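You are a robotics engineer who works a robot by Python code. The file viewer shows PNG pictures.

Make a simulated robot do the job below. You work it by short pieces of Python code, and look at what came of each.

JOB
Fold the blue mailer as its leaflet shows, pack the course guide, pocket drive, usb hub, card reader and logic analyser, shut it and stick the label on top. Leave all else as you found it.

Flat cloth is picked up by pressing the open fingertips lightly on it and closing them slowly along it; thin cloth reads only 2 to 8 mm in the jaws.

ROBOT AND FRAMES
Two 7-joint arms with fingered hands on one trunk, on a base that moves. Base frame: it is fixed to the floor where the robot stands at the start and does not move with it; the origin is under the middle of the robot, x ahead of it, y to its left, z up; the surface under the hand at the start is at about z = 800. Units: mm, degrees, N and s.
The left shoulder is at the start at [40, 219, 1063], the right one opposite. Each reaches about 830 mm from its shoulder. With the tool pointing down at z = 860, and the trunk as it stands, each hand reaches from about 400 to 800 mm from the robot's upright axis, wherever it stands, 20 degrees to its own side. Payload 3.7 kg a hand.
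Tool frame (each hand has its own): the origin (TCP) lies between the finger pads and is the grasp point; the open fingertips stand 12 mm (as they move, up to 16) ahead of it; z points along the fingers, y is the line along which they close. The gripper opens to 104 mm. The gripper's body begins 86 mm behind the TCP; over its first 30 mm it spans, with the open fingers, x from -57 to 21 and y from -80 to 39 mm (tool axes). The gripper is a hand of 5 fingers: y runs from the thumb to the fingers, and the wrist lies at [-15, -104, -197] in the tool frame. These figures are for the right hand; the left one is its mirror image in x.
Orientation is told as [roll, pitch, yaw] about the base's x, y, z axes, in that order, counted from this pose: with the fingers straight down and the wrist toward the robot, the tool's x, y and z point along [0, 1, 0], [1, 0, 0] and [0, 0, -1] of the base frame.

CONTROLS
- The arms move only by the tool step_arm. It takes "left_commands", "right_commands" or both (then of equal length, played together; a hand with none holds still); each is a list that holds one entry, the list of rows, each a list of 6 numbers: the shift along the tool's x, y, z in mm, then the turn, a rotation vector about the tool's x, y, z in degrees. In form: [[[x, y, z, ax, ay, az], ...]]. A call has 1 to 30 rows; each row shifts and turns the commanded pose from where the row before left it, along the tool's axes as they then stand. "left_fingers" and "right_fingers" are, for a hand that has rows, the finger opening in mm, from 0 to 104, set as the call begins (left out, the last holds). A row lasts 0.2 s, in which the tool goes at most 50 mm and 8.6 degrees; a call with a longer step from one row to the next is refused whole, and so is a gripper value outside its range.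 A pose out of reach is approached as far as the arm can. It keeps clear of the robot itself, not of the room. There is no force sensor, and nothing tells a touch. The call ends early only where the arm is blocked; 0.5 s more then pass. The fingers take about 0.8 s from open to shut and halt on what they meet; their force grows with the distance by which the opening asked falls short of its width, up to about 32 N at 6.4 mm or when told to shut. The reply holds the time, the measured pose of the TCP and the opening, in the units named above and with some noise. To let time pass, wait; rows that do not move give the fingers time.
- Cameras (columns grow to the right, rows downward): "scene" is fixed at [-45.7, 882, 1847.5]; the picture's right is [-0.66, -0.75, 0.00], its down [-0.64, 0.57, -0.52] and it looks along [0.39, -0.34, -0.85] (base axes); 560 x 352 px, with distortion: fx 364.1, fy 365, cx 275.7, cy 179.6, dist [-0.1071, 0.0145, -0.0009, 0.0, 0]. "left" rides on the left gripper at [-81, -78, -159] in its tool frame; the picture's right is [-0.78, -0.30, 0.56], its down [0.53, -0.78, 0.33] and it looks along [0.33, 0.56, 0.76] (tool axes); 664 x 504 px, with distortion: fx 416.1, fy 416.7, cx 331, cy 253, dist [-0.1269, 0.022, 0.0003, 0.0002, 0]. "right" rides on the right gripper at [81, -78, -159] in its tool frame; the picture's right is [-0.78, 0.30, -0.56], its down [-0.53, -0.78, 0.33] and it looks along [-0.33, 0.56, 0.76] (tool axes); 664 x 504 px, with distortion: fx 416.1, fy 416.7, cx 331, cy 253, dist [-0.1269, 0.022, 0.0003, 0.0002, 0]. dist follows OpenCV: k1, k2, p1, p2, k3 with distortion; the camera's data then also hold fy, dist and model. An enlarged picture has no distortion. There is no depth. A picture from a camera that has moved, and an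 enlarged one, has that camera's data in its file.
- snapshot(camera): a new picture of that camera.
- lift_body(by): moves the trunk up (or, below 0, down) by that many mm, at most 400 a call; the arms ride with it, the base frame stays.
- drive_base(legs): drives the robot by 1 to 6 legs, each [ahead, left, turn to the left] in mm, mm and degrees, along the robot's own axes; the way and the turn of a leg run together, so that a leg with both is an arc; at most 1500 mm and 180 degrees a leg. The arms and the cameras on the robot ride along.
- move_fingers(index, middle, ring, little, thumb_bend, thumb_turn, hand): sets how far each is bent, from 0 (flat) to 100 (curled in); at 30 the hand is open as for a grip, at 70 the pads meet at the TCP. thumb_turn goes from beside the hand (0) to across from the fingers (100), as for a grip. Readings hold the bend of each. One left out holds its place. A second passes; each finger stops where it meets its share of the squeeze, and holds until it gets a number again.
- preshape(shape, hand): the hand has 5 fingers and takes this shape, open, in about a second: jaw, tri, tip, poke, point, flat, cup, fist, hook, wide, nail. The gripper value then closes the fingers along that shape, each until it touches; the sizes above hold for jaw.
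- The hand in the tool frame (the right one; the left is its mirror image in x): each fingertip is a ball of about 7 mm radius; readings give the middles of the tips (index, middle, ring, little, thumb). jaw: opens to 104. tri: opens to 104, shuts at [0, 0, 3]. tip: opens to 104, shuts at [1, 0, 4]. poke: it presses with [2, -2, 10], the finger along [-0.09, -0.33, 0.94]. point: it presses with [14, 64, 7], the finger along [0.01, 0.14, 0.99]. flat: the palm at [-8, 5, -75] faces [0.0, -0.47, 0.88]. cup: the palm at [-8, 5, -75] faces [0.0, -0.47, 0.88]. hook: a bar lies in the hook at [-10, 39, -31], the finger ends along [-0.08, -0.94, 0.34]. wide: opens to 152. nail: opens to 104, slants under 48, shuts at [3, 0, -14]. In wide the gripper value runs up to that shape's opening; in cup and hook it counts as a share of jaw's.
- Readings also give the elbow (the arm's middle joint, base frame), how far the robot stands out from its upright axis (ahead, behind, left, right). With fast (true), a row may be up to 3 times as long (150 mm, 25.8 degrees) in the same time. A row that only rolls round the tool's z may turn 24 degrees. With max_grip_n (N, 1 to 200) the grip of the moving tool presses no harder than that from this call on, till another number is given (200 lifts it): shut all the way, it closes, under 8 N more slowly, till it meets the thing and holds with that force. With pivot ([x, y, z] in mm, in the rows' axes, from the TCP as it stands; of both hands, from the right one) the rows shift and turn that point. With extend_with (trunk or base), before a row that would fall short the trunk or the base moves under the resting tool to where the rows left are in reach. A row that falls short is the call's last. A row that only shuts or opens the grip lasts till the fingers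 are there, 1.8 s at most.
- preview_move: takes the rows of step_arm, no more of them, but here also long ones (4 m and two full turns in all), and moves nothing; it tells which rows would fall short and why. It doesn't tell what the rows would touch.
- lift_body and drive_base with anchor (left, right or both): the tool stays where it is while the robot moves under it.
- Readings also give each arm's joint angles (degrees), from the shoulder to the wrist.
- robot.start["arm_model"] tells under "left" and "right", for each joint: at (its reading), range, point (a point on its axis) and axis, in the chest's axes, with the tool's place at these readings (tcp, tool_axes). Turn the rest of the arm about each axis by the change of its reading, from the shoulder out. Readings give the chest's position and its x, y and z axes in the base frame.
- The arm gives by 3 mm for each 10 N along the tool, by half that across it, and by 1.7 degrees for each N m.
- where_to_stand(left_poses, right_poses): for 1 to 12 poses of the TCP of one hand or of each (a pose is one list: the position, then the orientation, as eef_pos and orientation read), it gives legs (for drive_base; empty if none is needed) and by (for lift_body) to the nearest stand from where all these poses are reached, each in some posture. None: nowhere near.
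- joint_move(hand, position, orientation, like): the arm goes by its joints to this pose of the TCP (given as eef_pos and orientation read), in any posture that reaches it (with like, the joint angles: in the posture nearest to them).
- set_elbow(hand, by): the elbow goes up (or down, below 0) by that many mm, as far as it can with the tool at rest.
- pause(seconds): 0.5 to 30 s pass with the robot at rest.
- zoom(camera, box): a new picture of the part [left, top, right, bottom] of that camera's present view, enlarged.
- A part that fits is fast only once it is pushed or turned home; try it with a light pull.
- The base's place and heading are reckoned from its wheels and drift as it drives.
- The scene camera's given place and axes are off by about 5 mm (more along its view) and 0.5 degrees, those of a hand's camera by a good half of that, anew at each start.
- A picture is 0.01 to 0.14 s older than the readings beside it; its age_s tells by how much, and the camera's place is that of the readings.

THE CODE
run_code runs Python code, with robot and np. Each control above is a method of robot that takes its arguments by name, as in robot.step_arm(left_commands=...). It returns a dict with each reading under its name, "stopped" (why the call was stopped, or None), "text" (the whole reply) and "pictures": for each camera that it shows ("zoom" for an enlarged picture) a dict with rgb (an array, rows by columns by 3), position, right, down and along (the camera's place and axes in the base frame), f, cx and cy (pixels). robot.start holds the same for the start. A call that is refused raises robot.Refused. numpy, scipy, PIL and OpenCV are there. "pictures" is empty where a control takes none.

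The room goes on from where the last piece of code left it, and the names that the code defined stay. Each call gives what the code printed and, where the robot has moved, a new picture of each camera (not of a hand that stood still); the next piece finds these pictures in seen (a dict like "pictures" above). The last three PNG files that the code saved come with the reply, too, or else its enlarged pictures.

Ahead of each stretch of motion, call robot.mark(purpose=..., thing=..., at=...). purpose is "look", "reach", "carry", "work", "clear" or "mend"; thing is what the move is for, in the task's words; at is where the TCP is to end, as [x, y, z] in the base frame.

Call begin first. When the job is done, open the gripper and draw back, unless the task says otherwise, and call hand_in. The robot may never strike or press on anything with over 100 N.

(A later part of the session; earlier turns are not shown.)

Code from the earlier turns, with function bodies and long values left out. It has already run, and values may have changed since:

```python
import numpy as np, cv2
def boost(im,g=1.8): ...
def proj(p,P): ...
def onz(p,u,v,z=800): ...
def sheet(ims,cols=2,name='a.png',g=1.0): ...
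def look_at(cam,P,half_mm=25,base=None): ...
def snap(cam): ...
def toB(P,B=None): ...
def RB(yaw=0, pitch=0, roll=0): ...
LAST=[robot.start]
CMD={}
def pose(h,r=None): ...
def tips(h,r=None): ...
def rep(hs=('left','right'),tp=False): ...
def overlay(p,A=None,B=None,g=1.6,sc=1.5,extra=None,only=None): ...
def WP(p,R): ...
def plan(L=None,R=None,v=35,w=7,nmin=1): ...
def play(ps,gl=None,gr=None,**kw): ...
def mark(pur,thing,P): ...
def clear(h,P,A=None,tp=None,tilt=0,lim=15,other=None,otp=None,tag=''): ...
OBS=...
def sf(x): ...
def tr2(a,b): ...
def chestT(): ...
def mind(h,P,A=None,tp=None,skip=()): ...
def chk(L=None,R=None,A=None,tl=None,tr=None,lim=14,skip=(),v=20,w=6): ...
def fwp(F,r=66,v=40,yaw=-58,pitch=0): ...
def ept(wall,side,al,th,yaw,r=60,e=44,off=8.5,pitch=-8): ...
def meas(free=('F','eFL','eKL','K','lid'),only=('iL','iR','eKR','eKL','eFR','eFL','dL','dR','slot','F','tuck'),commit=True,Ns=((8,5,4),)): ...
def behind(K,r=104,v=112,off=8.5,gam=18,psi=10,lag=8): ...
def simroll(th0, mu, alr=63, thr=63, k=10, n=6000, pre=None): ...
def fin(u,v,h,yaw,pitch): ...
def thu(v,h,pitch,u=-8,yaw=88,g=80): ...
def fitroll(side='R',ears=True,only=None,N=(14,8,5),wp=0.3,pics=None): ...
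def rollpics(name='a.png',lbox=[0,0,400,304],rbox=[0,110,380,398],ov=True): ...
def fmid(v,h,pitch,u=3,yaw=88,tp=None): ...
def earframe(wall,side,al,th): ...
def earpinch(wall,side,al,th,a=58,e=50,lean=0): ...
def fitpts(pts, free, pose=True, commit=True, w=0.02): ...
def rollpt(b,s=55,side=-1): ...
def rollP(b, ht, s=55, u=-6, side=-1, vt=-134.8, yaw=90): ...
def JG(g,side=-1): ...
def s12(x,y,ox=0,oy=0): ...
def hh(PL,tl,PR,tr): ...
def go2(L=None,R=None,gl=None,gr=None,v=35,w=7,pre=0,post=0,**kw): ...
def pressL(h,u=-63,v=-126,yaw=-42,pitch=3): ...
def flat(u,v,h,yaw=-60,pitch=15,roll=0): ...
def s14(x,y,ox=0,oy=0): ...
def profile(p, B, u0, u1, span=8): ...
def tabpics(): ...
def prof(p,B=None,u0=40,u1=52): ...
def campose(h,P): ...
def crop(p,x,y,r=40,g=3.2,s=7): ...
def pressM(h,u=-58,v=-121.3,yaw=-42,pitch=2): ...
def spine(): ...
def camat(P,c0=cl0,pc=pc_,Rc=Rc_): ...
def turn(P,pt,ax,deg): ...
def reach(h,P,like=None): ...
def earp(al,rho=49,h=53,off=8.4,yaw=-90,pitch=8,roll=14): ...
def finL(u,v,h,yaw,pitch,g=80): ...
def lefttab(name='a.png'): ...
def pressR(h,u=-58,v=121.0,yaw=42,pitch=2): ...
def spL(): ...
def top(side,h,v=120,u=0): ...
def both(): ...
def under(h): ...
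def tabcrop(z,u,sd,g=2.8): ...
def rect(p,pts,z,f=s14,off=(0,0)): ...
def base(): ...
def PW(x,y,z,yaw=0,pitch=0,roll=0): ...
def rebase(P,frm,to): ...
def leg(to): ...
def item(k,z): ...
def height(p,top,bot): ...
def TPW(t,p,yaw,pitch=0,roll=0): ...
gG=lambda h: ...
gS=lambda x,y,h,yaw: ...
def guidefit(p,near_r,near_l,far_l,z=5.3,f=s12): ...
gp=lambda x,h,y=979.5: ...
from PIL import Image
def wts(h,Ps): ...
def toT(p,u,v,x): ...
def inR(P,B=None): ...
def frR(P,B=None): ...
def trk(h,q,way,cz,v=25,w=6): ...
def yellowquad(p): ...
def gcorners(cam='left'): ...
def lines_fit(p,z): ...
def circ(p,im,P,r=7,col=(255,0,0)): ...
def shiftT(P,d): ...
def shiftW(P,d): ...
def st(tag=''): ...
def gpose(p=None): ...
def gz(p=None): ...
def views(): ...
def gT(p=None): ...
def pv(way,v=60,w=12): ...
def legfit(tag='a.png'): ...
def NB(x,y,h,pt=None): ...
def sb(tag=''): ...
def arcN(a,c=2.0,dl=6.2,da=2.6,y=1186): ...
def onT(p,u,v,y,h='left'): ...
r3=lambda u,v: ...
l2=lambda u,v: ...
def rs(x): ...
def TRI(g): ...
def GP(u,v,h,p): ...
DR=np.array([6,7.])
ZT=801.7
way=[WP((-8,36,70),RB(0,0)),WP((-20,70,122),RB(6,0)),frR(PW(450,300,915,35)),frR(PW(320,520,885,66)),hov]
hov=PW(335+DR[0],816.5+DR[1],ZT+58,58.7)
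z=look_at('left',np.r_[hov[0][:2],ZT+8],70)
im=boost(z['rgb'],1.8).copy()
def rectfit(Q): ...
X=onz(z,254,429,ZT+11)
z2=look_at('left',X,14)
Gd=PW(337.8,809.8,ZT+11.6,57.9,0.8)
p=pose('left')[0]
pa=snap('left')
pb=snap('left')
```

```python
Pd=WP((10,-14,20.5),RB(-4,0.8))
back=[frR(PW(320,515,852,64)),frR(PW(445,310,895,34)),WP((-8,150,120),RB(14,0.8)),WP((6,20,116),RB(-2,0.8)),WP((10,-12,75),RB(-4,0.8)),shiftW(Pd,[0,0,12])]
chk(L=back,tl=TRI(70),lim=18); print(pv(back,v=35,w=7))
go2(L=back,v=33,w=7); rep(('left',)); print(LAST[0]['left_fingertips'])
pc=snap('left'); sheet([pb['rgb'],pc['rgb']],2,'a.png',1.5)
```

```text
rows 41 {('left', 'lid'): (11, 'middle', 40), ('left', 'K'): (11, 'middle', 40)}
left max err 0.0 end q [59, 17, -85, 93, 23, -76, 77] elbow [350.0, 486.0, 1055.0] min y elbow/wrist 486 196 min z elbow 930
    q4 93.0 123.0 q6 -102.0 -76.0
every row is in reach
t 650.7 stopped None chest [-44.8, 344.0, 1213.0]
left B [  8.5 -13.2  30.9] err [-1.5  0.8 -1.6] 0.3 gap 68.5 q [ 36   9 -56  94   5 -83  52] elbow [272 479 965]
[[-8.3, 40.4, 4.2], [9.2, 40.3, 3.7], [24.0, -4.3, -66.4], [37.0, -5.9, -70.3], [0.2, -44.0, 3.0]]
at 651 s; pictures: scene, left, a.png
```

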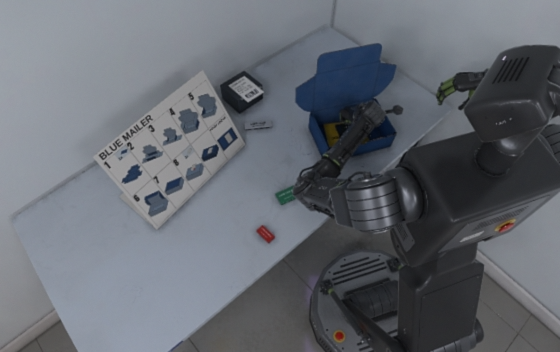

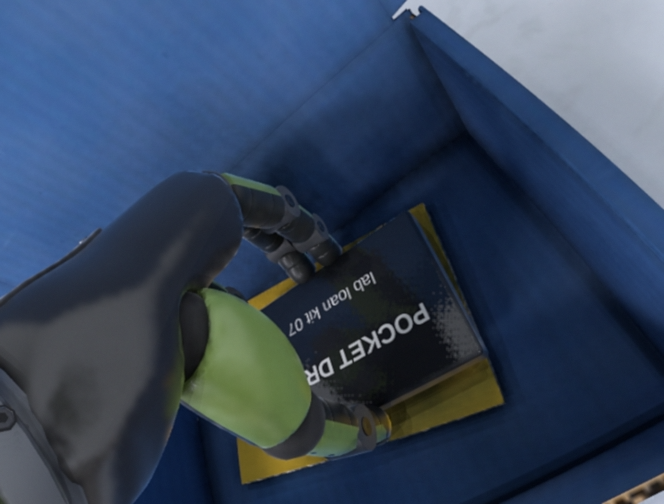

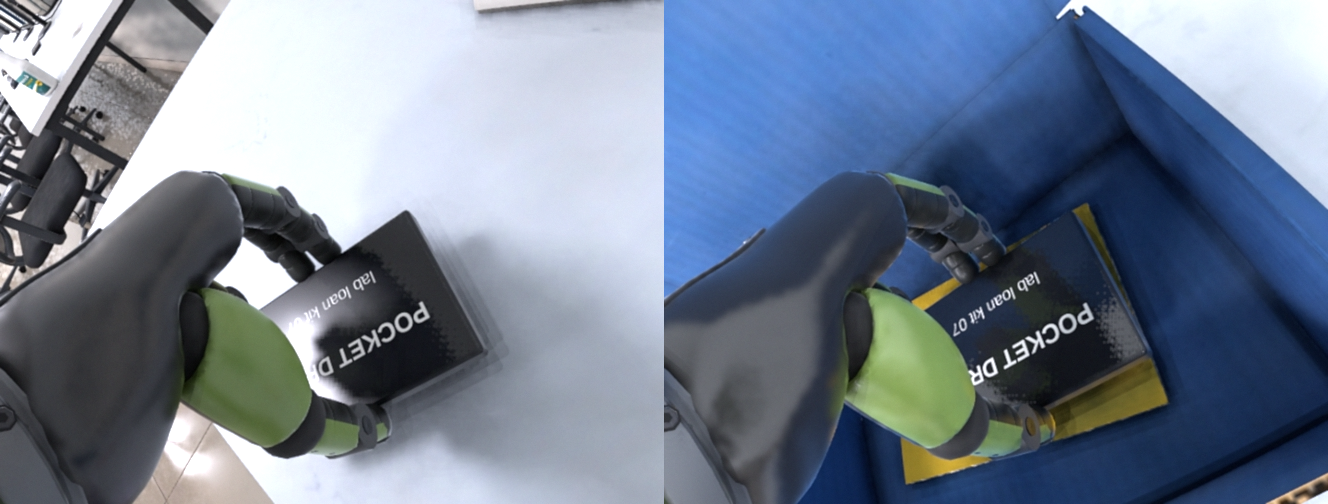

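```python
Pd=WP((6,-18,20.6),RB(-4,0.8))
go2(L=[Pd],v=6); print((pose('left')[0]-Pd[0]).round(1))
mark('clear','pocket drive',shiftW(Pd,[0,0,100]))
go2(L=[Pd],gl=84,post=1)
hv=PW(657.3+7,356.8+4,ZT+62,-35)
way=[WP((3,-16,70),RB(-3,0)),WP((-4,20,118),RB(-2,0)),WP((-10,150,122),RB(-4,0)),WP((40,255,100),RB(-8,0)),hv]
chk(L=way+[shiftW(hv,[0,0,-50])],tl=TRI(84),lim=25); chk(L=way+[shiftW(hv,[0,0,-50])],tl=TRI(46),lim=25); print(pv(way,v=35,w=7),toB(hv[0]))
```

```text
[-0.9  0.5 -0.2]
rows 27 {('left', 'F'): (25, 'thumb', 0), ('left', 'K'): (12, 'middle', 0), ('left', 'lid'): (14, 'middle', 0), ('left', 'dL'): (18, 'middle', 13), ('left', 'label'): (-1, 'middle', 24), ('left', 'table'): (1, 'indextip', 26), ('left', 'hub'): (14, 'indextip', 26)}
left max err 0.0 end q [55, 38, -63, 58, 61, -42, 7] elbow [355.0, 601.0, 1074.0] min y elbow/wrist 476 194 min z elbow 972
    q4 58.0 118.0 q6 -93.0 -42.0
rows 27 {('left', 'K'): (21, 'middle', 0), ('left', 'lid'): (21, 'middle', 0), ('left', 'dL'): (24, 'middle', 14), ('left', 'label'): (5, 'middle', 25), ('left', 'table'): (1, 'indextip', 26), ('left', 'hub'): (-1, 'indextip', 26)}
left max err 0.0 end q [55, 38, -63, 58, 61, -42, 7] elbow [355.0, 601.0, 1074.0] min y elbow/wrist 476 194 min z elbow 972
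    q4 58.0 118.0 q6 -93.0 -42.0
every row is in reach [151.19351231 302.82463602  62.        ]
at 653 s; pictures: scene, left
```

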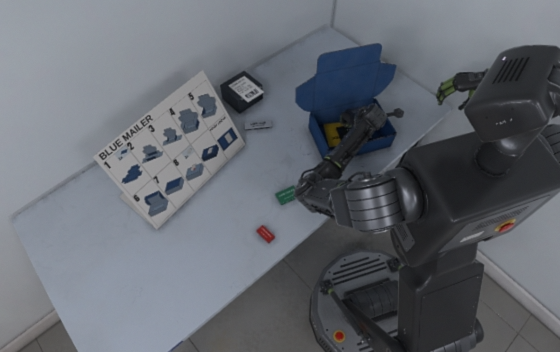

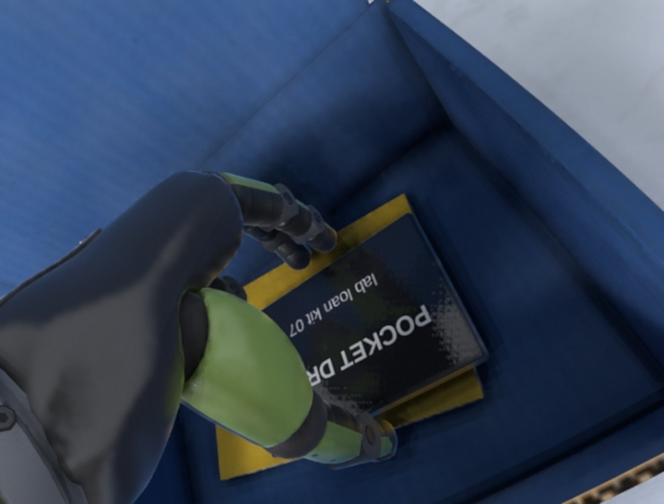

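```python
print(OBS['label'].round())
hv=shiftT(PW(657.3+5,356.8+3,ZT+62,-35,3),[0,-22,0])
way=[WP((3,-16,70),RB(-3,0)),WP((-4,20,118),RB(-2,0)),WP((-10,150,122),RB(-4,0)),WP((30,255,100),RB(-8,0)),hv]
mark('reach','usb hub',[662,360,ZT+12])
ps_=plan(L=way,v=38,w=8)['left']
play({'left':ps_[:3]}); play({'left':ps_[3:]},gl=46); rep(('left',))
pl=snap('left'); z=look_at('left',[690,340,ZT+30],95); im=boost(z['rgb'],1.3).copy()
for X in item('hub',14)+item('label',70): 
    a=proj(z,X)[0]
    if np.abs(a).max()<3000: cv2.circle(im,tuple(a.round().astype(int).tolist()),3,(255,0,0),-1)
Image.fromarray(im).save('a.png')
```

```text
[[724. 268. 872.]
 [724. 345. 872.]
 [830. 345. 872.]
 [830. 268. 872.]]
t 657.2 stopped None chest [-43.8, 345.9, 1213.9]
left B [126.9 304.2  61.4] err [-1.2 -0.9  0.6] 0.3 gap 45.3 q [ 41  39 -34  75  46 -57   6] elbow [ 322  631 1034]
at 657 s; pictures: scene, left, a.png
```

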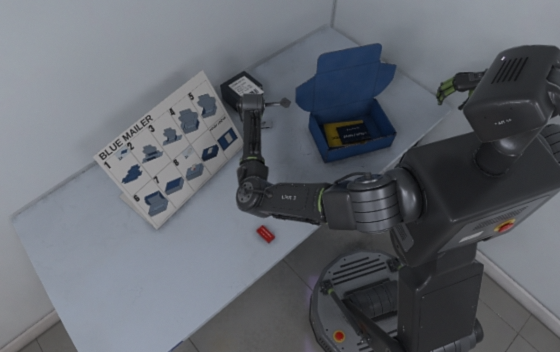

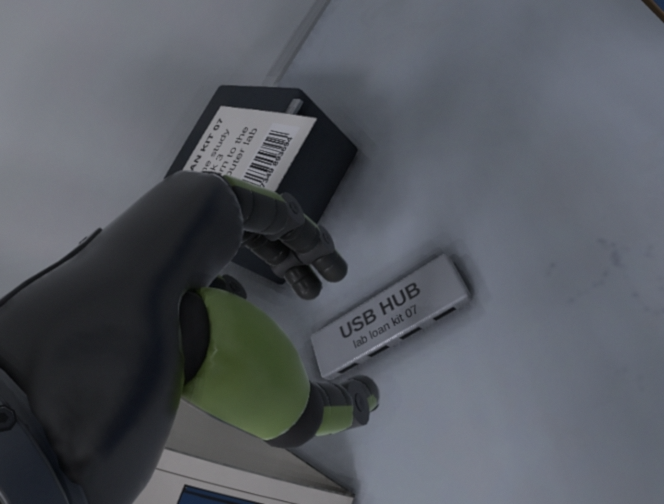

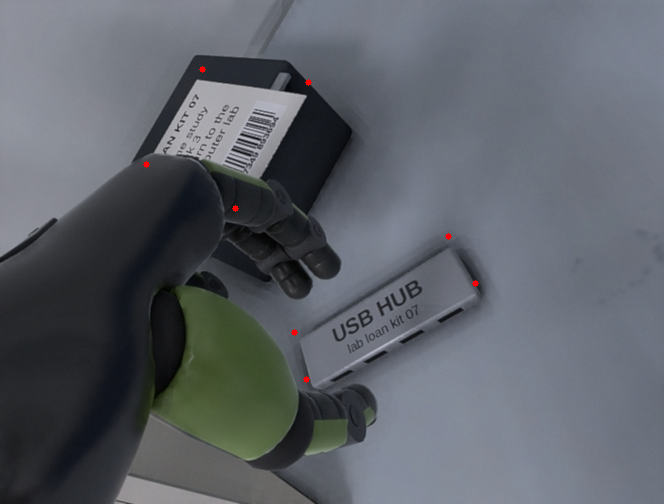

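```python
zh=look_at('left',[657,360,ZT+10],52); Image.fromarray(boost(zh['rgb'],1.6)).save('a.png')
for zz in(10,12,14): print(zz,rectfit([onz(z,u,v,ZT+zz) for u,v in[(452,247),(477,292),(314,388),(299,339)]]))
for zz in(60,64,68,72): print(zz,onz(z,307,96,ZT+zz).round(1),onz(z,198,80,ZT+zz).round(1),onz(z,259,180,ZT+zz).round(1))
print(onz(z,353,134,ZT).round(1),onz(z,268,282,ZT).round(1))
```

```text
10 (array([654.7, 359.5]), np.float64(55.4), np.float64(98.4), np.float64(28.5))
12 (array([653.5, 359.5]), np.float64(55.4), np.float64(97.4), np.float64(28.2))
14 (array([652.2, 359.4]), np.float64(55.4), np.float64(96.4), np.float64(27.9))
60 [733.8 270.5 861.7] [860.6 270.9 861.7] [733.8 325.  861.7]
64 [728.4 272.8 865.7] [851.9 273.2 865.7] [728.4 325.9 865.7]
68 [722.9 275.  869.7] [843.1 275.4 869.7] [723.  326.7 869.7]
72 [717.5 277.3 873.7] [834.4 277.6 873.7] [717.5 327.5 873.7]
[749.2 259.7 801.7] [751.  374.9 801.7]
at 657 s; pictures: a.png
```

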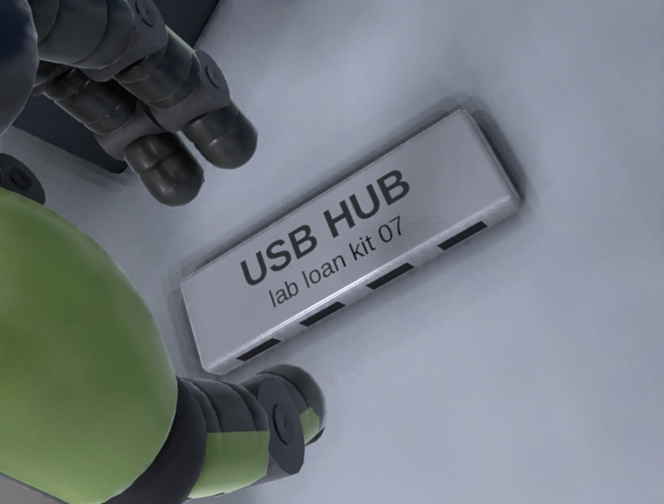

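```python
a=look_at('left',onz(zh,515,203,ZT+6),10); b=look_at('left',onz(zh,215,370,ZT+6),10); ims=[]
for p in(a,b): ims.append(boost(p['rgb'],1.8).copy())
for zz in(10,):
    for p,im,uv in((a,ims[0],(511,196)),(b,ims[1],(207,371))):
        X=onz(zh,*uv,ZT+zz)
        for d in(0,5,10): cv2.circle(im,tuple(proj(p,X-[0,0,d])[0].round().astype(int).tolist()),2,(255,0,0),-1)
sheet(ims,2,'a.png')
OBS['label']=np.array([[720,276,871],[720,354,871],[836,354,871],[836,276,871.]])
Gh=PW(655.5,358.7,ZT+11.6,-34.6,2.5)
chk(L=[shiftT(shiftW(Gh,[0,0,26]),[0,-3,0]),Gh],tl=TRI(44),lim=25,skip=('hub','table'))
```

```text
rows 3 {('left', 'label'): (13, 'middle', 1)}
left max err 0.0 end q [42, 33, -38, 63, 46, -49, 2] elbow [327.0, 597.0, 1026.0] min y elbow/wrist 597 435 min z elbow 1026
    q4 63.0 70.0 q6 -54.0 -49.0
at 657 s; pictures: a.png
```

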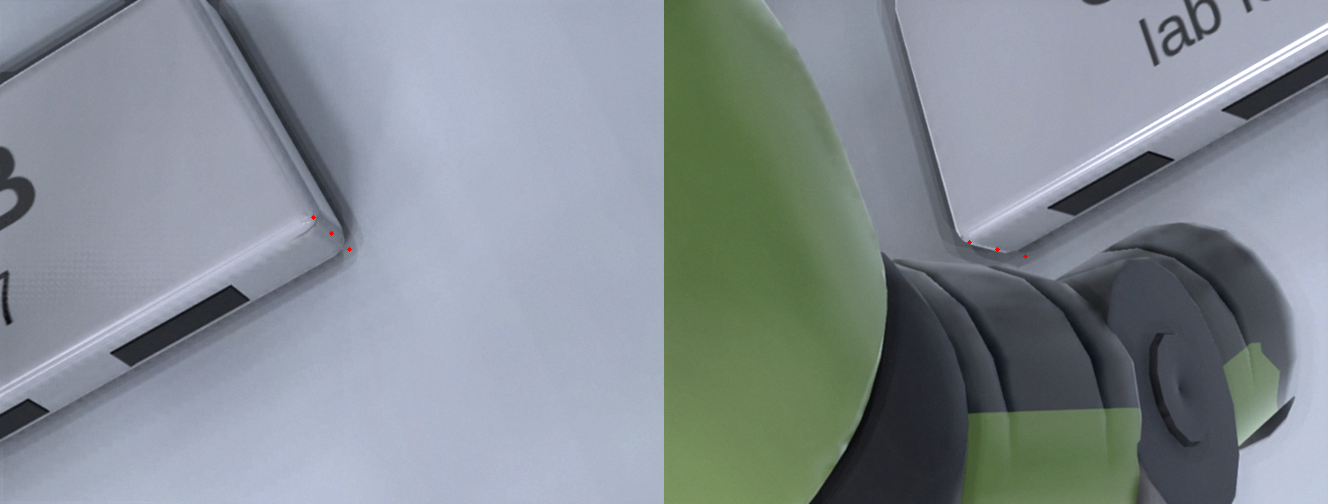

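```python
Gh=PW(656,358.9,ZT+10.6,-34.6,1.5)
mark('reach','usb hub',Gh)
go2(L=[shiftT(shiftW(Gh,[0,0,24]),[0,-3,0]),shiftW(Gh,[0,0,10]),Gh],v=12,max_grip_n=12); p=pose('left')[0]; print((p-Gh[0]).round(1),(tips('left')[:,2]-ZT).round(1))
go2(L=[Gh],gl=16,post=3); print((pose('left')[0]-Gh[0]).round(1),LAST[0]['left_finger_gap'],(tips('left')[:,2]-ZT).round(1),LAST[0]['left_fingertips'])
pa=snap('left')
mark('carry','usb hub',WP((12,-18,31),RB(0,0)))
go2(L=[shiftT(shiftW(Gh,[0,0,16]),[0,-12,0])],v=10); print(LAST[0]['left_finger_gap'],LAST[0]['left_fingertips'])
pb=snap('left'); sheet([cv2.resize(x['rgb'][200:480,220:560],None,fx=2,fy=2) for x in(pa,pb)],2,'a.png',1.5)
```

```text
[-1.1  0.6  0.4] [ 7.5  7.4 65.9 72.8  7.4]
[-1.1  0.5  0.2] 24.6 [ 6.8  7.2 72.8 78.4  7.6] [[-8.7, 20.1, 4.5], [8.9, 18.9, 4.1], [23.9, -6.2, -62.1], [35.8, -8.3, -67.7], [-0.1, -20.2, 2.7]]
24.6 [[-8.7, 20.1, 4.5], [8.9, 18.9, 4.1], [25.0, -4.8, -64.4], [36.4, -6.5, -70.8], [-0.1, -20.2, 2.7]]
at 661 s; pictures: scene, left, a.png
```

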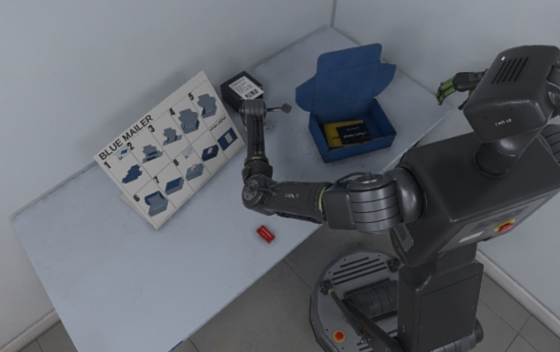

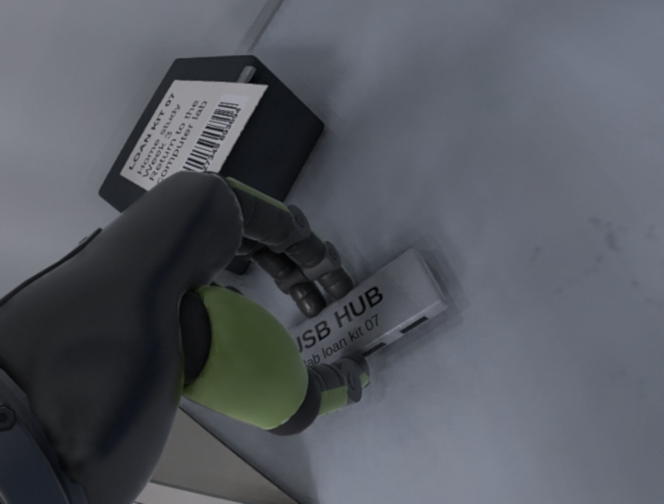

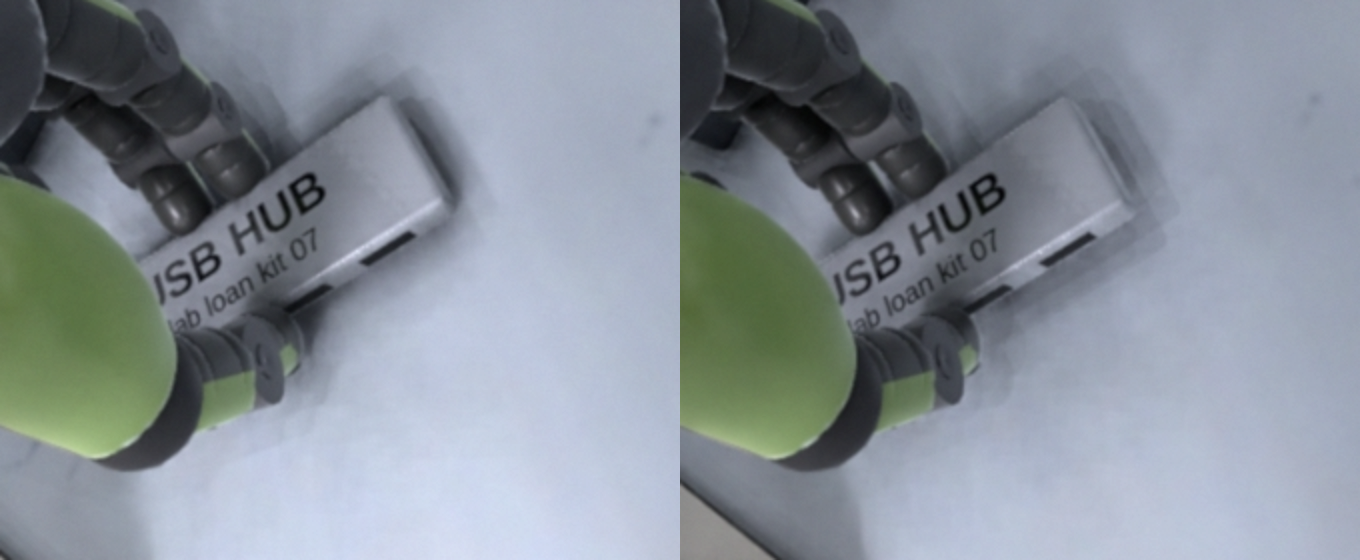

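```python
Ph=WP((7,-18,29.6),RB(-4,1.5))
back=[WP((90,295,55),RB(-9,1.5)),WP((20,240,105),RB(-8,1.5)),WP((-5,140,120),RB(-4,1.5)),WP((3,10,114),RB(-4,1.5)),WP((7,-16,72),RB(-4,1.5)),shiftW(Ph,[0,0,10])]
chk(L=back,tl=TRI(26),lim=20,skip=('hub',)); print(pv(back,v=35,w=7))
go2(L=back,v=33,w=7); go2(L=[Ph],v=6); print((pose('left')[0]-Ph[0]).round(1),LAST[0]['left_finger_gap'])
pc=snap('left'); Image.fromarray(boost(pc['rgb'],1.5)).save('a.png')
```

```text
rows 24 {}
left max err 0.0 end q [58, 17, -84, 95, 22, -78, 77] elbow [352.0, 485.0, 1053.0] min y elbow/wrist 485 194 min z elbow 1026
    q4 77.0 117.0 q6 -86.0 -56.0
every row is in reach
[-0.   2.1 -0.4] 25.4
at 665 s; pictures: scene, left, a.png
```

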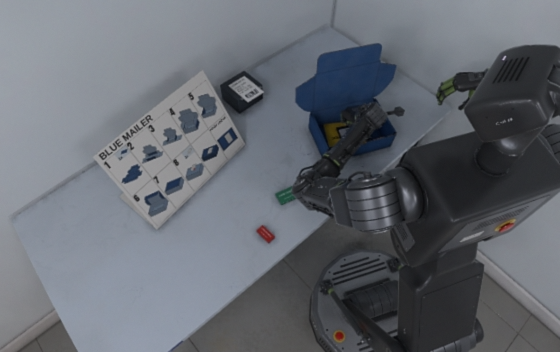

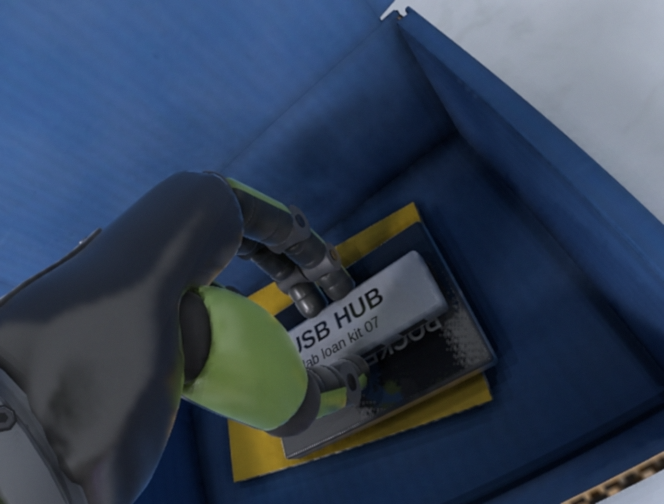

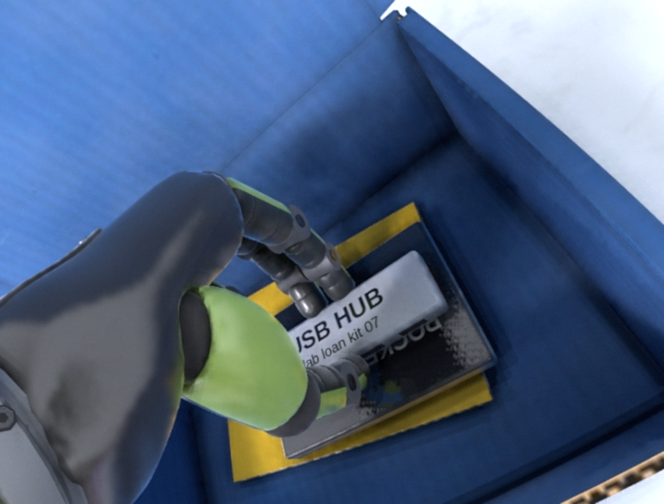

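```python
mark('clear','usb hub',shiftW(Ph,[0,0,90]))
go2(L=[Ph],gl=46,post=1)
Pr=WP((6,58,19),RB(-4,1)); clear('left',Pr,tp=TRI(82),lim=20)
hv=PW(369,474,ZT+62,-104)
way=[WP((5,-16,72),RB(-6,0)),WP((-5,20,120),RB(-16,0)),WP((-50,150,125),RB(-45,0)),hv]
chk(L=way,tl=TRI(46),lim=25,skip=('hub',)); print(pv(way+[shiftW(hv,[0,0,-50])],v=35,w=7),toB(hv[0]))
```

```text
left [6, 58, 19] base:thumbtip 5; K:middle 10; eKL:little 15; lid:middle 17; oL:little 18; iL:little 12; table:thumbtip 8
rows 22 {('left', 'K'): (22, 'middle', 0), ('left', 'lid'): (21, 'middle', 0)}
left max err 0.0 end q [33, 82, -59, 114, 108, -48, -66] elbow [247.0, 791.0, 1170.0] min y elbow/wrist 480 196 min z elbow 980
    q4 97.0 119.0 q6 -88.0 -46.0
every row is in reach [-164.44386674  283.09205005   62.        ]
at 667 s; pictures: scene, left
```

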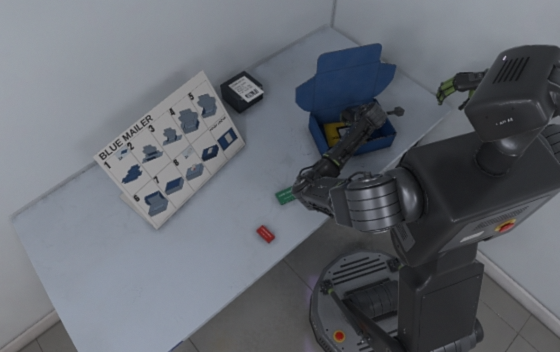

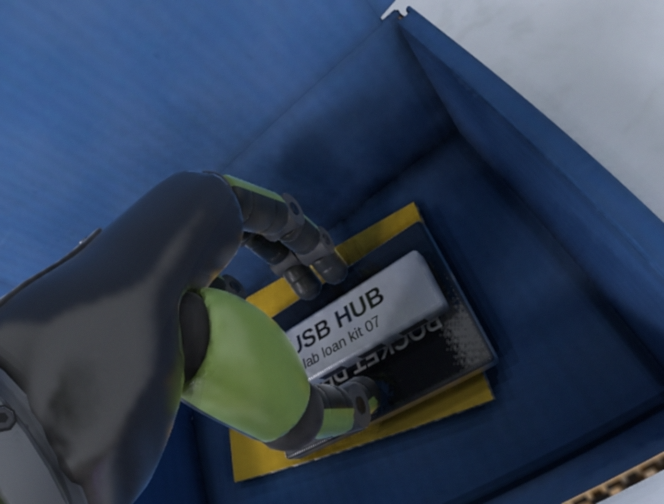

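```python
mark('reach','card reader',[369,474,ZT+12])
go2(L=way,v=38,w=8); rep(('left',))
pl=snap('left'); z=look_at('left',[369,474,ZT+8],55); im=boost(z['rgb'],1.5).copy()
for X in item('reader',13): cv2.circle(im,tuple(proj(z,X)[0].round().astype(int).tolist()),3,(255,0,0),-1)
Image.fromarray(im).save('a.png')
```

```text
t 670.4 stopped None chest [-45.1, 347.1, 1213.9]
left B [-165.6  284.    62.9] err [-1.2  0.9  0.9] 0.3 gap 46.3 q [  8  78 -30 115 103 -54 -62] elbow [ 234  798 1139]
at 670 s; pictures: scene, left, a.png
```

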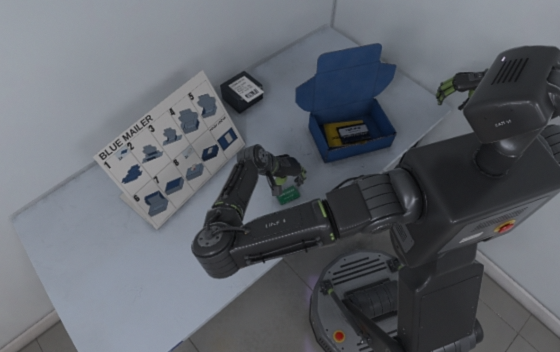

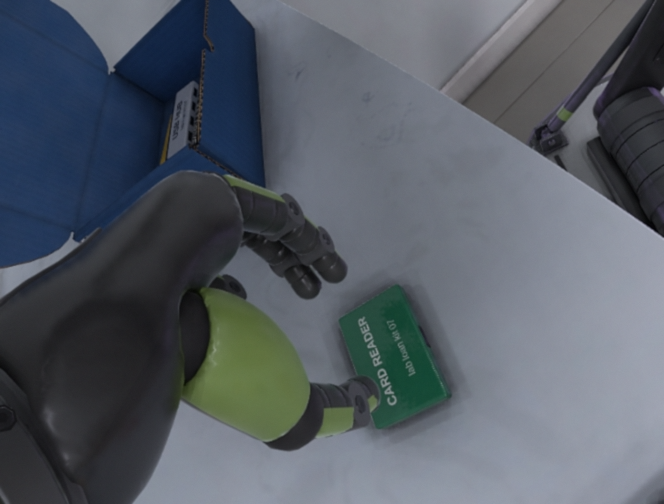

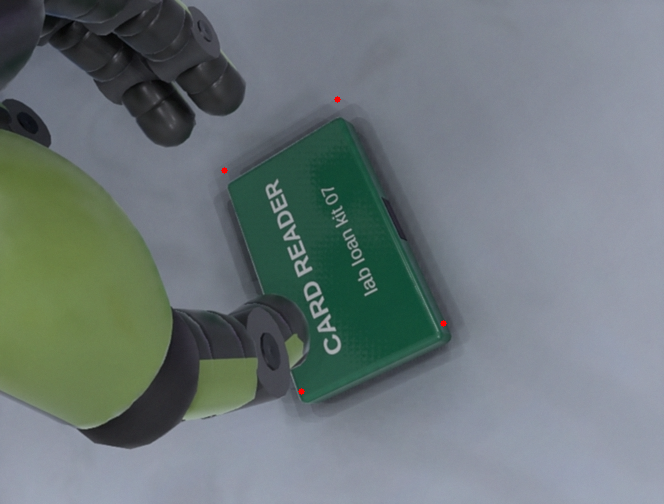

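```python
for zz in(9,11,13): print(zz,rectfit([onz(z,u,v,ZT+zz) for u,v in[(340,115),(443,335),(301,402),(226,184)]]))
X=onz(z,443,335,ZT+11); print([(d,proj(z,X-[0,0,d])[0].round()) for d in(0,8,11)])
c,an,Lr,Wr=rectfit([onz(z,u,v,ZT+11) for u,v in[(340,115),(443,335),(301,402),(226,184)]])
Gr=shiftT(PW(c[0],c[1],ZT+10.7,an-180,1.0),[-4,1.5,0]); Gr=shiftW(Gr,-(pose('left')[0]-CMD['left'][0])*[1,1,0])
mark('reach','card reader',Gr)
go2(L=[shiftW(Gr,[0,0,26]),shiftW(Gr,[0,0,10]),Gr],gl=88,v=11,max_grip_n=12); print((pose('left')[0]-Gr[0]).round(1),(tips('left')[:,2]-ZT).round(1))
go2(L=[Gr],gl=58,post=3); hr=pose('left')[0][2]-ZT; print(hr,LAST[0]['left_finger_gap'],(tips('left')[:,2]-ZT).round(1),LAST[0]['left_fingertips'])
pa=snap('left')
mark('carry','card reader',Pr)
go2(L=[shiftW(Gr,[0,0,18])],v=10); print(LAST[0]['left_finger_gap'],LAST[0]['left_fingertips'])
pb=snap('left'); sheet([cv2.resize(x['rgb'][200:480,220:560],None,fx=2,fy=2) for x in(pa,pb)],2,'a.png',1.5)
```

```text
9 (array([371.2, 478.1]), np.float64(76.0), np.float64(68.6), np.float64(44.1))
11 (array([370.6, 479. ]), np.float64(76.0), np.float64(67.9), np.float64(43.7))
13 (array([370. , 479.8]), np.float64(76.0), np.float64(67.3), np.float64(43.3))
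[(0, array([443., 335.])), (8, array([453., 337.])), (11, array([457., 338.]))]
[-0.1 -0.1 -0.3] [ 6.9  7.2 66.3 72.3  6.5]
10.399999999999977 65.7 [ 6.   6.4 73.  78.1  6.4] [[-9.3, 40.1, 4.9], [7.7, 40.1, 4.4], [25.2, -6.5, -62.8], [35.9, -7.0, -68.0], [-0.2, -40.5, 3.5]]
65.7 [[-9.3, 40.1, 4.9], [7.7, 40.1, 4.4], [25.0, -5.6, -65.0], [36.9, -5.5, -71.3], [-0.2, -40.5, 3.5]]
at 675 s; pictures: scene, left, a.png
```

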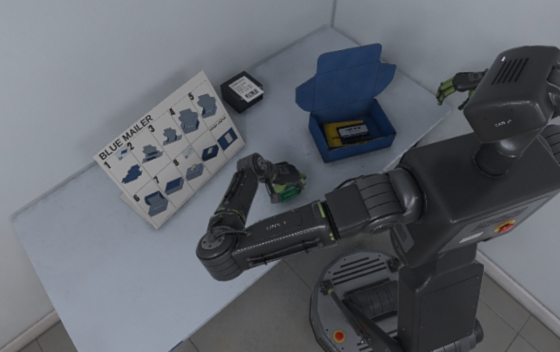

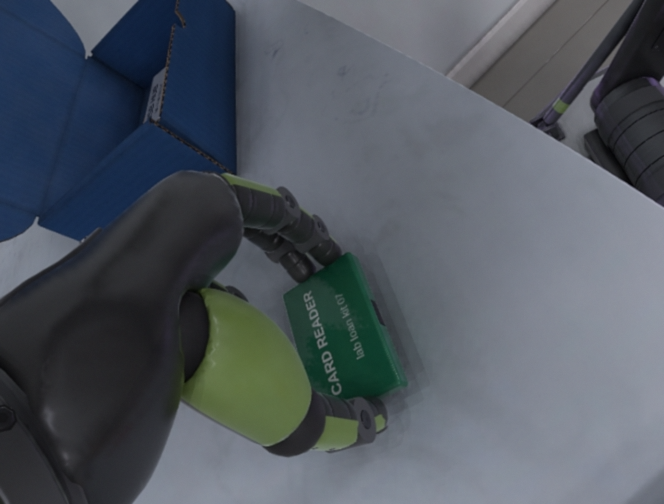

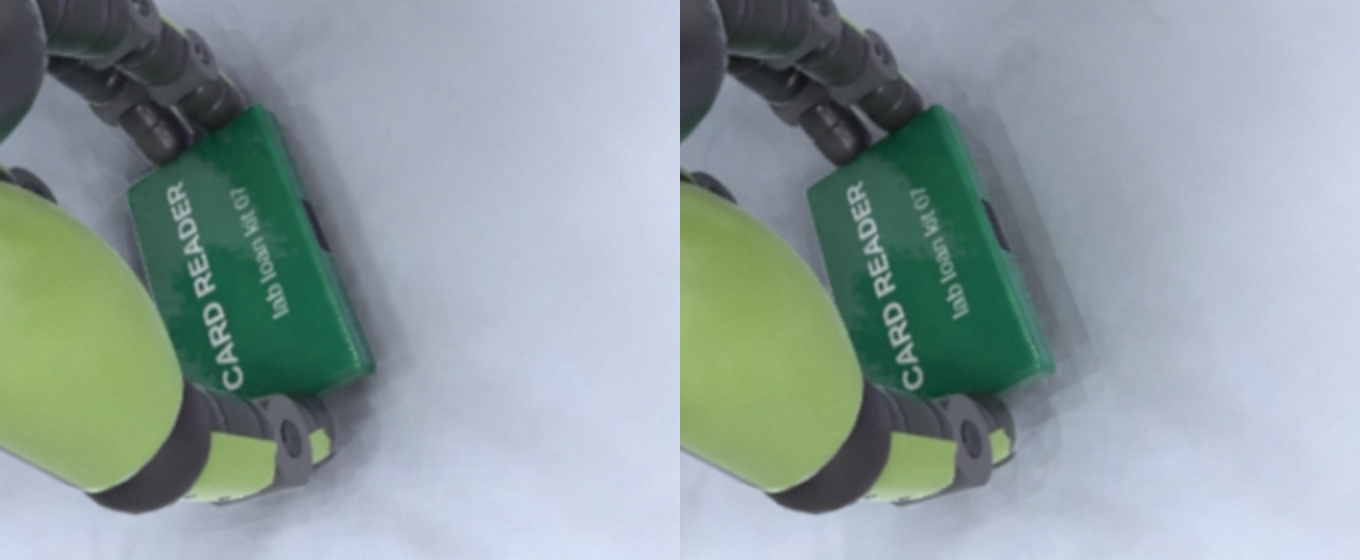

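```python
t,R=pose('left'); e=[(R.T@(onz(pb,u,v,t[2]-0.5)-t)).round(1) for u,v in[(351,251.5),(407.5,385)]]; print(e)
Pr=WP((5,60,7.4+10.6),RB(-4,1))
back=[WP((-130,250,75),RB(-68,1)),WP((-60,160,120),RB(-40,1)),WP((-4,66,118),RB(-8,1)),WP((5,58,85),RB(-4,1)),shiftW(Pr,[0,0,24])]
chk(L=back+[Pr],tl=TRI(66),lim=20,skip=('hub','reader','table','base')); print(pv(back,v=35,w=7))
go2(L=back,v=33,w=7); rep(('left',))
pc=snap('left'); im=overlay(pc,sc=1.6); Image.fromarray(im).save('a.png')
```

```text
[array([-20.5,  30.7,   0.9]), array([-21.4, -38.1,   0.1])]
rows 21 {('left', 'lid'): (16, 'middle', 19), ('left', 'K'): (15, 'middle', 20), ('left', 'eKL'): (13, 'little', 20), ('left', 'oL'): (16, 'little', 20), ('left', 'iL'): (10, 'little', 20)}
left max err 0.0 end q [49, 28, -75, 100, 19, -74, 68] elbow [336.0, 558.0, 1028.0] min y elbow/wrist 557 264 min z elbow 1028
    q4 100.0 122.0 q6 -84.0 -53.0
every row is in reach
t 677.9 stopped None chest [-44.8, 345.3, 1210.6]
left B [ 5.7 59.5 42.7] err [ 0.7 -0.5  0.7] 0.3 gap 65.5 q [ 34  21 -52 104  11 -83  50] elbow [283 547 968]
at 678 s; pictures: scene, left, a.png
```

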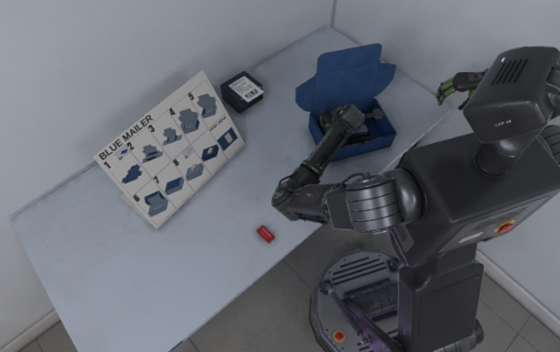

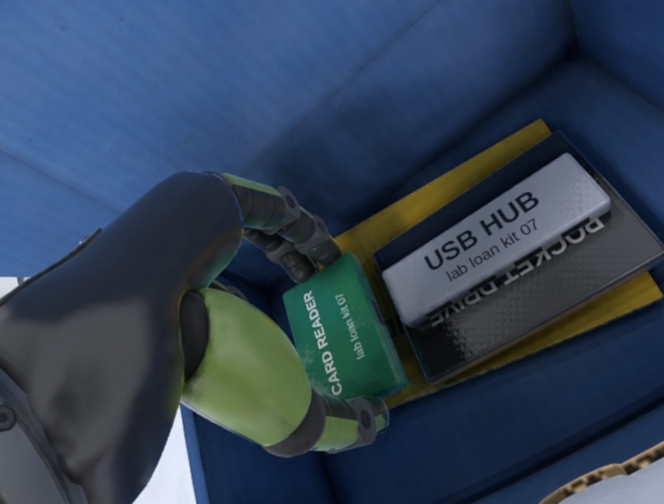

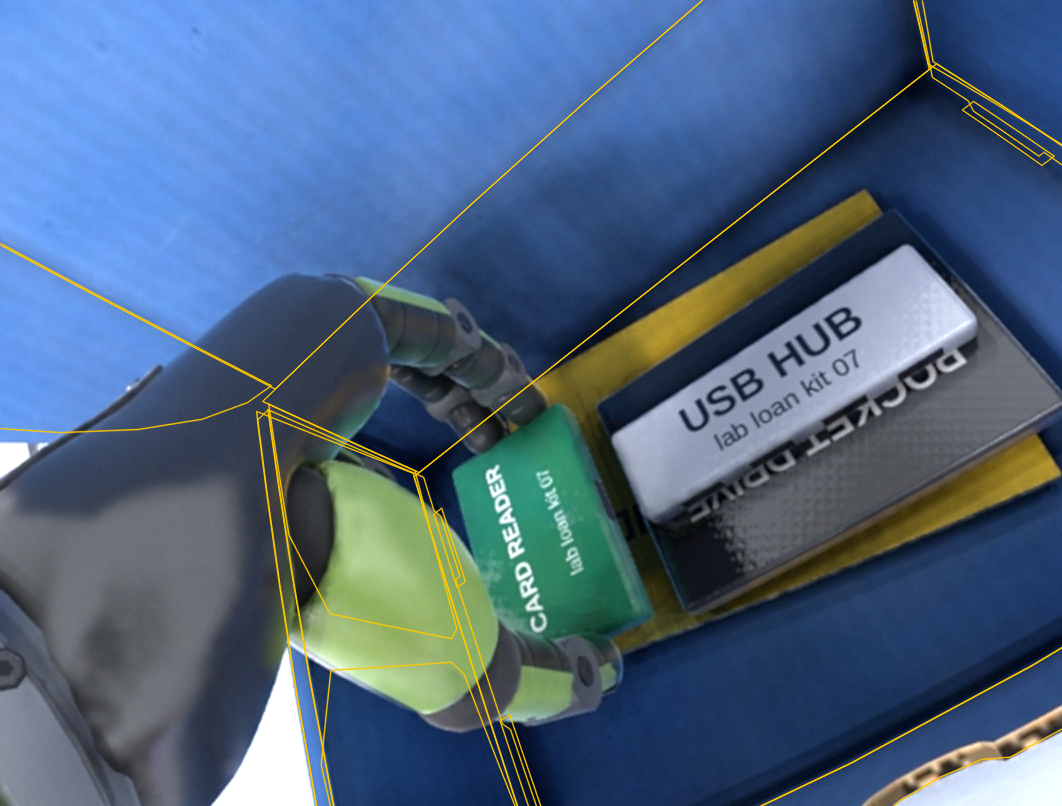

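```python
D=[toB(onz(pc,u/1.6,v/1.6,ZT+18.4)).round(1) for u,v in[(598,404),(688,612)]]; t,R=pose('left'); E=[toB(onz(pc,u,v,t[2]-0.5)).round(1) for u,v in[(351,251.5),(407.5,385)]]; print(D,E)
gap=min(E[0][1]-D[0][1],E[1][1]-D[1][1]); dv=max(0,4-gap); print(gap,dv)
Pr=WP((5,60+dv,7.4+10.4),RB(-4,1))
go2(L=[shiftW(Pr,[0,0,10]),Pr],v=8); print((pose('left')[0]-Pr[0]).round(1))
mark('clear','card reader',shiftW(Pr,[0,0,100]))
go2(L=[Pr],gl=79,post=1)
hv=PW(313,620,ZT+62,-86.5)
way=[WP((3,60,72),RB(-4,0)),WP((-8,75,120),RB(-10,0)),WP((-70,190,122),RB(-32,0)),WP((-190,340,85),RB(-54,0)),hv]
chk(L=way,tl=TRI(79),lim=20,skip=('hub','reader','table','base')); print(pv(way+[shiftW(hv,[0,0,-50])],v=35,w=7),toB(hv[0]))
```

```text
[array([42.3, 34.3, 18.4]), array([-31.1,  39.8,  18.4])] [array([34.4, 37.5, 42.2]), array([-34. ,  41.3,  42.2])]
1.5 2.5
[1.4 1.2 0.7]
rows 27 {('left', 'K'): (14, 'middle', 0), ('left', 'eKL'): (18, 'little', 0), ('left', 'lid'): (15, 'middle', 0), ('left', 'oL'): (17, 'little', 0), ('left', 'iL'): (11, 'little', 0)}
left max err 0.0 end q [62, 110, -104, 118, 130, -37, -90] elbow [130.0, 838.0, 1252.0] min y elbow/wrist 545 265 min z elbow 974
    q4 104.0 128.0 q6 -87.0 -28.0
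every row is in reach [-276.04456491  392.62416483   62.        ]
at 681 s; pictures: scene, left
```

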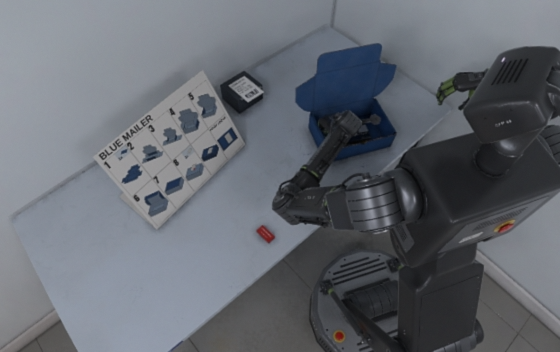

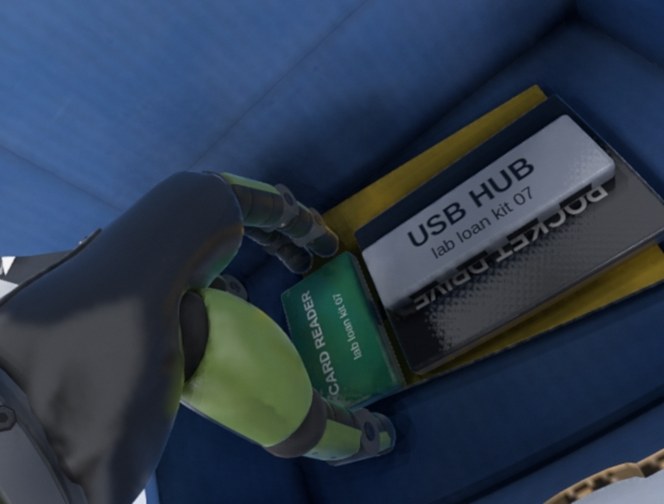

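```python
mark('reach','logic analyser',[313,620,ZT+11])
ps_=plan(L=way,v=38,w=8)['left']
play({'left':ps_[:2]}); play({'left':ps_[2:]},gl=46); rep(('left',))
pl=snap('left'); z=look_at('left',[313,620,ZT+8],45); im=boost(z['rgb'],1.5).copy()
for X in item('logic',12): cv2.circle(im,tuple(proj(z,X)[0].round().astype(int).tolist()),3,(255,255,0),-1)
Image.fromarray(im).save('a.png')
```

```text
t 684.8 stopped None chest [-45.7, 347.8, 1211.9]
left B [-275.6  393.1   62.3] err [0.5 0.4 0.3] 0.3 gap 46.2 q [  30  110  -81  119  149  -28 -105] elbow [ 167  826 1294]
at 685 s; pictures: scene, left, a.png
```

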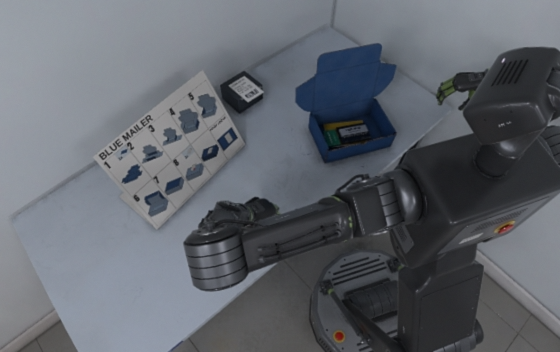

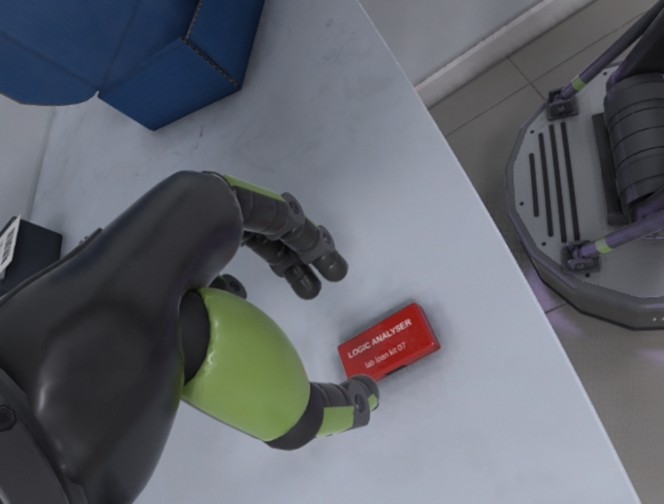

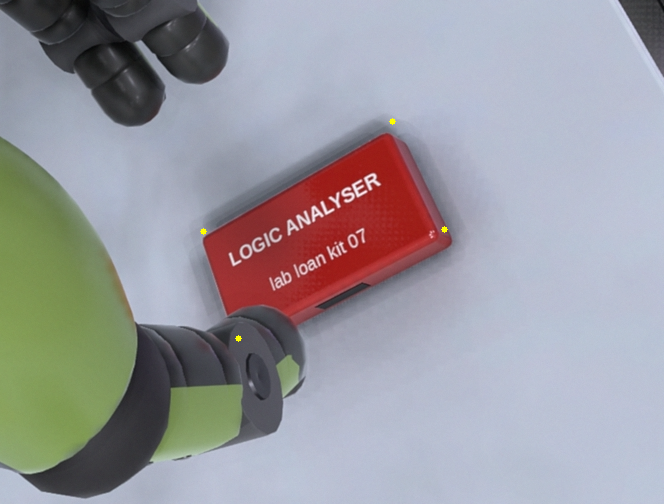

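```python
Q=[onz(z,u,v,ZT+12) for u,v in[(389,130),(437,237),(201,237)]]; Q=[Q[0],Q[1],Q[1]+Q[2]-Q[0],Q[2]]
c,an,Lr,Wr=rectfit(Q); print(c,an,Lr,Wr)
Gl=shiftT(PW(c[0],c[1],ZT+10.9,an-90,1.2),[0,1.5,0]); Gl=shiftW(Gl,-(pose('left')[0]-CMD['left'][0])*[1,1,0])
mark('reach','logic analyser',Gl)
go2(L=[shiftW(Gl,[0,0,26]),shiftW(Gl,[0,0,10]),Gl],v=12,max_grip_n=12); print((pose('left')[0]-Gl[0]).round(1),(tips('left')[:,2]-ZT).round(1))
go2(L=[Gl],gl=16,post=3); hr=pose('left')[0][2]-ZT; print(hr,LAST[0]['left_finger_gap'],(tips('left')[:,2]-ZT).round(1),LAST[0]['left_fingertips'])
pa=snap('left')
Pl=WP((6,65,17.4+hr-0.3),RB(-4,1.2))
mark('carry','logic analyser',Pl)
go2(L=[shiftW(Gl,[0,0,18])],v=10); print(LAST[0]['left_finger_gap'],LAST[0]['left_fingertips'])
pb=snap('left'); sheet([cv2.resize(x['rgb'][200:480,220:560],None,fx=2,fy=2) for x in(pa,pb)],2,'a.png',1.5)
```

```text
[313.9 620.1] 3.0 54.9 26.8
[ 0.   0.5 -0.2] [ 7.   7.1 65.4 72.7  8.2]
10.699999999999932 27.4 [ 8.1  8.6 74.  79.3  8.8] [[-8.1, 19.1, 2.9], [8.9, 19.4, 2.5], [24.7, -5.9, -63.3], [35.6, -7.8, -68.6], [-0.1, -19.3, 1.6]]
27.4 [[-8.1, 19.1, 2.9], [8.9, 19.4, 2.5], [25.1, -4.9, -65.3], [36.2, -5.9, -69.9], [-0.1, -19.3, 1.6]]
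at 689 s; pictures: scene, left, a.png
```

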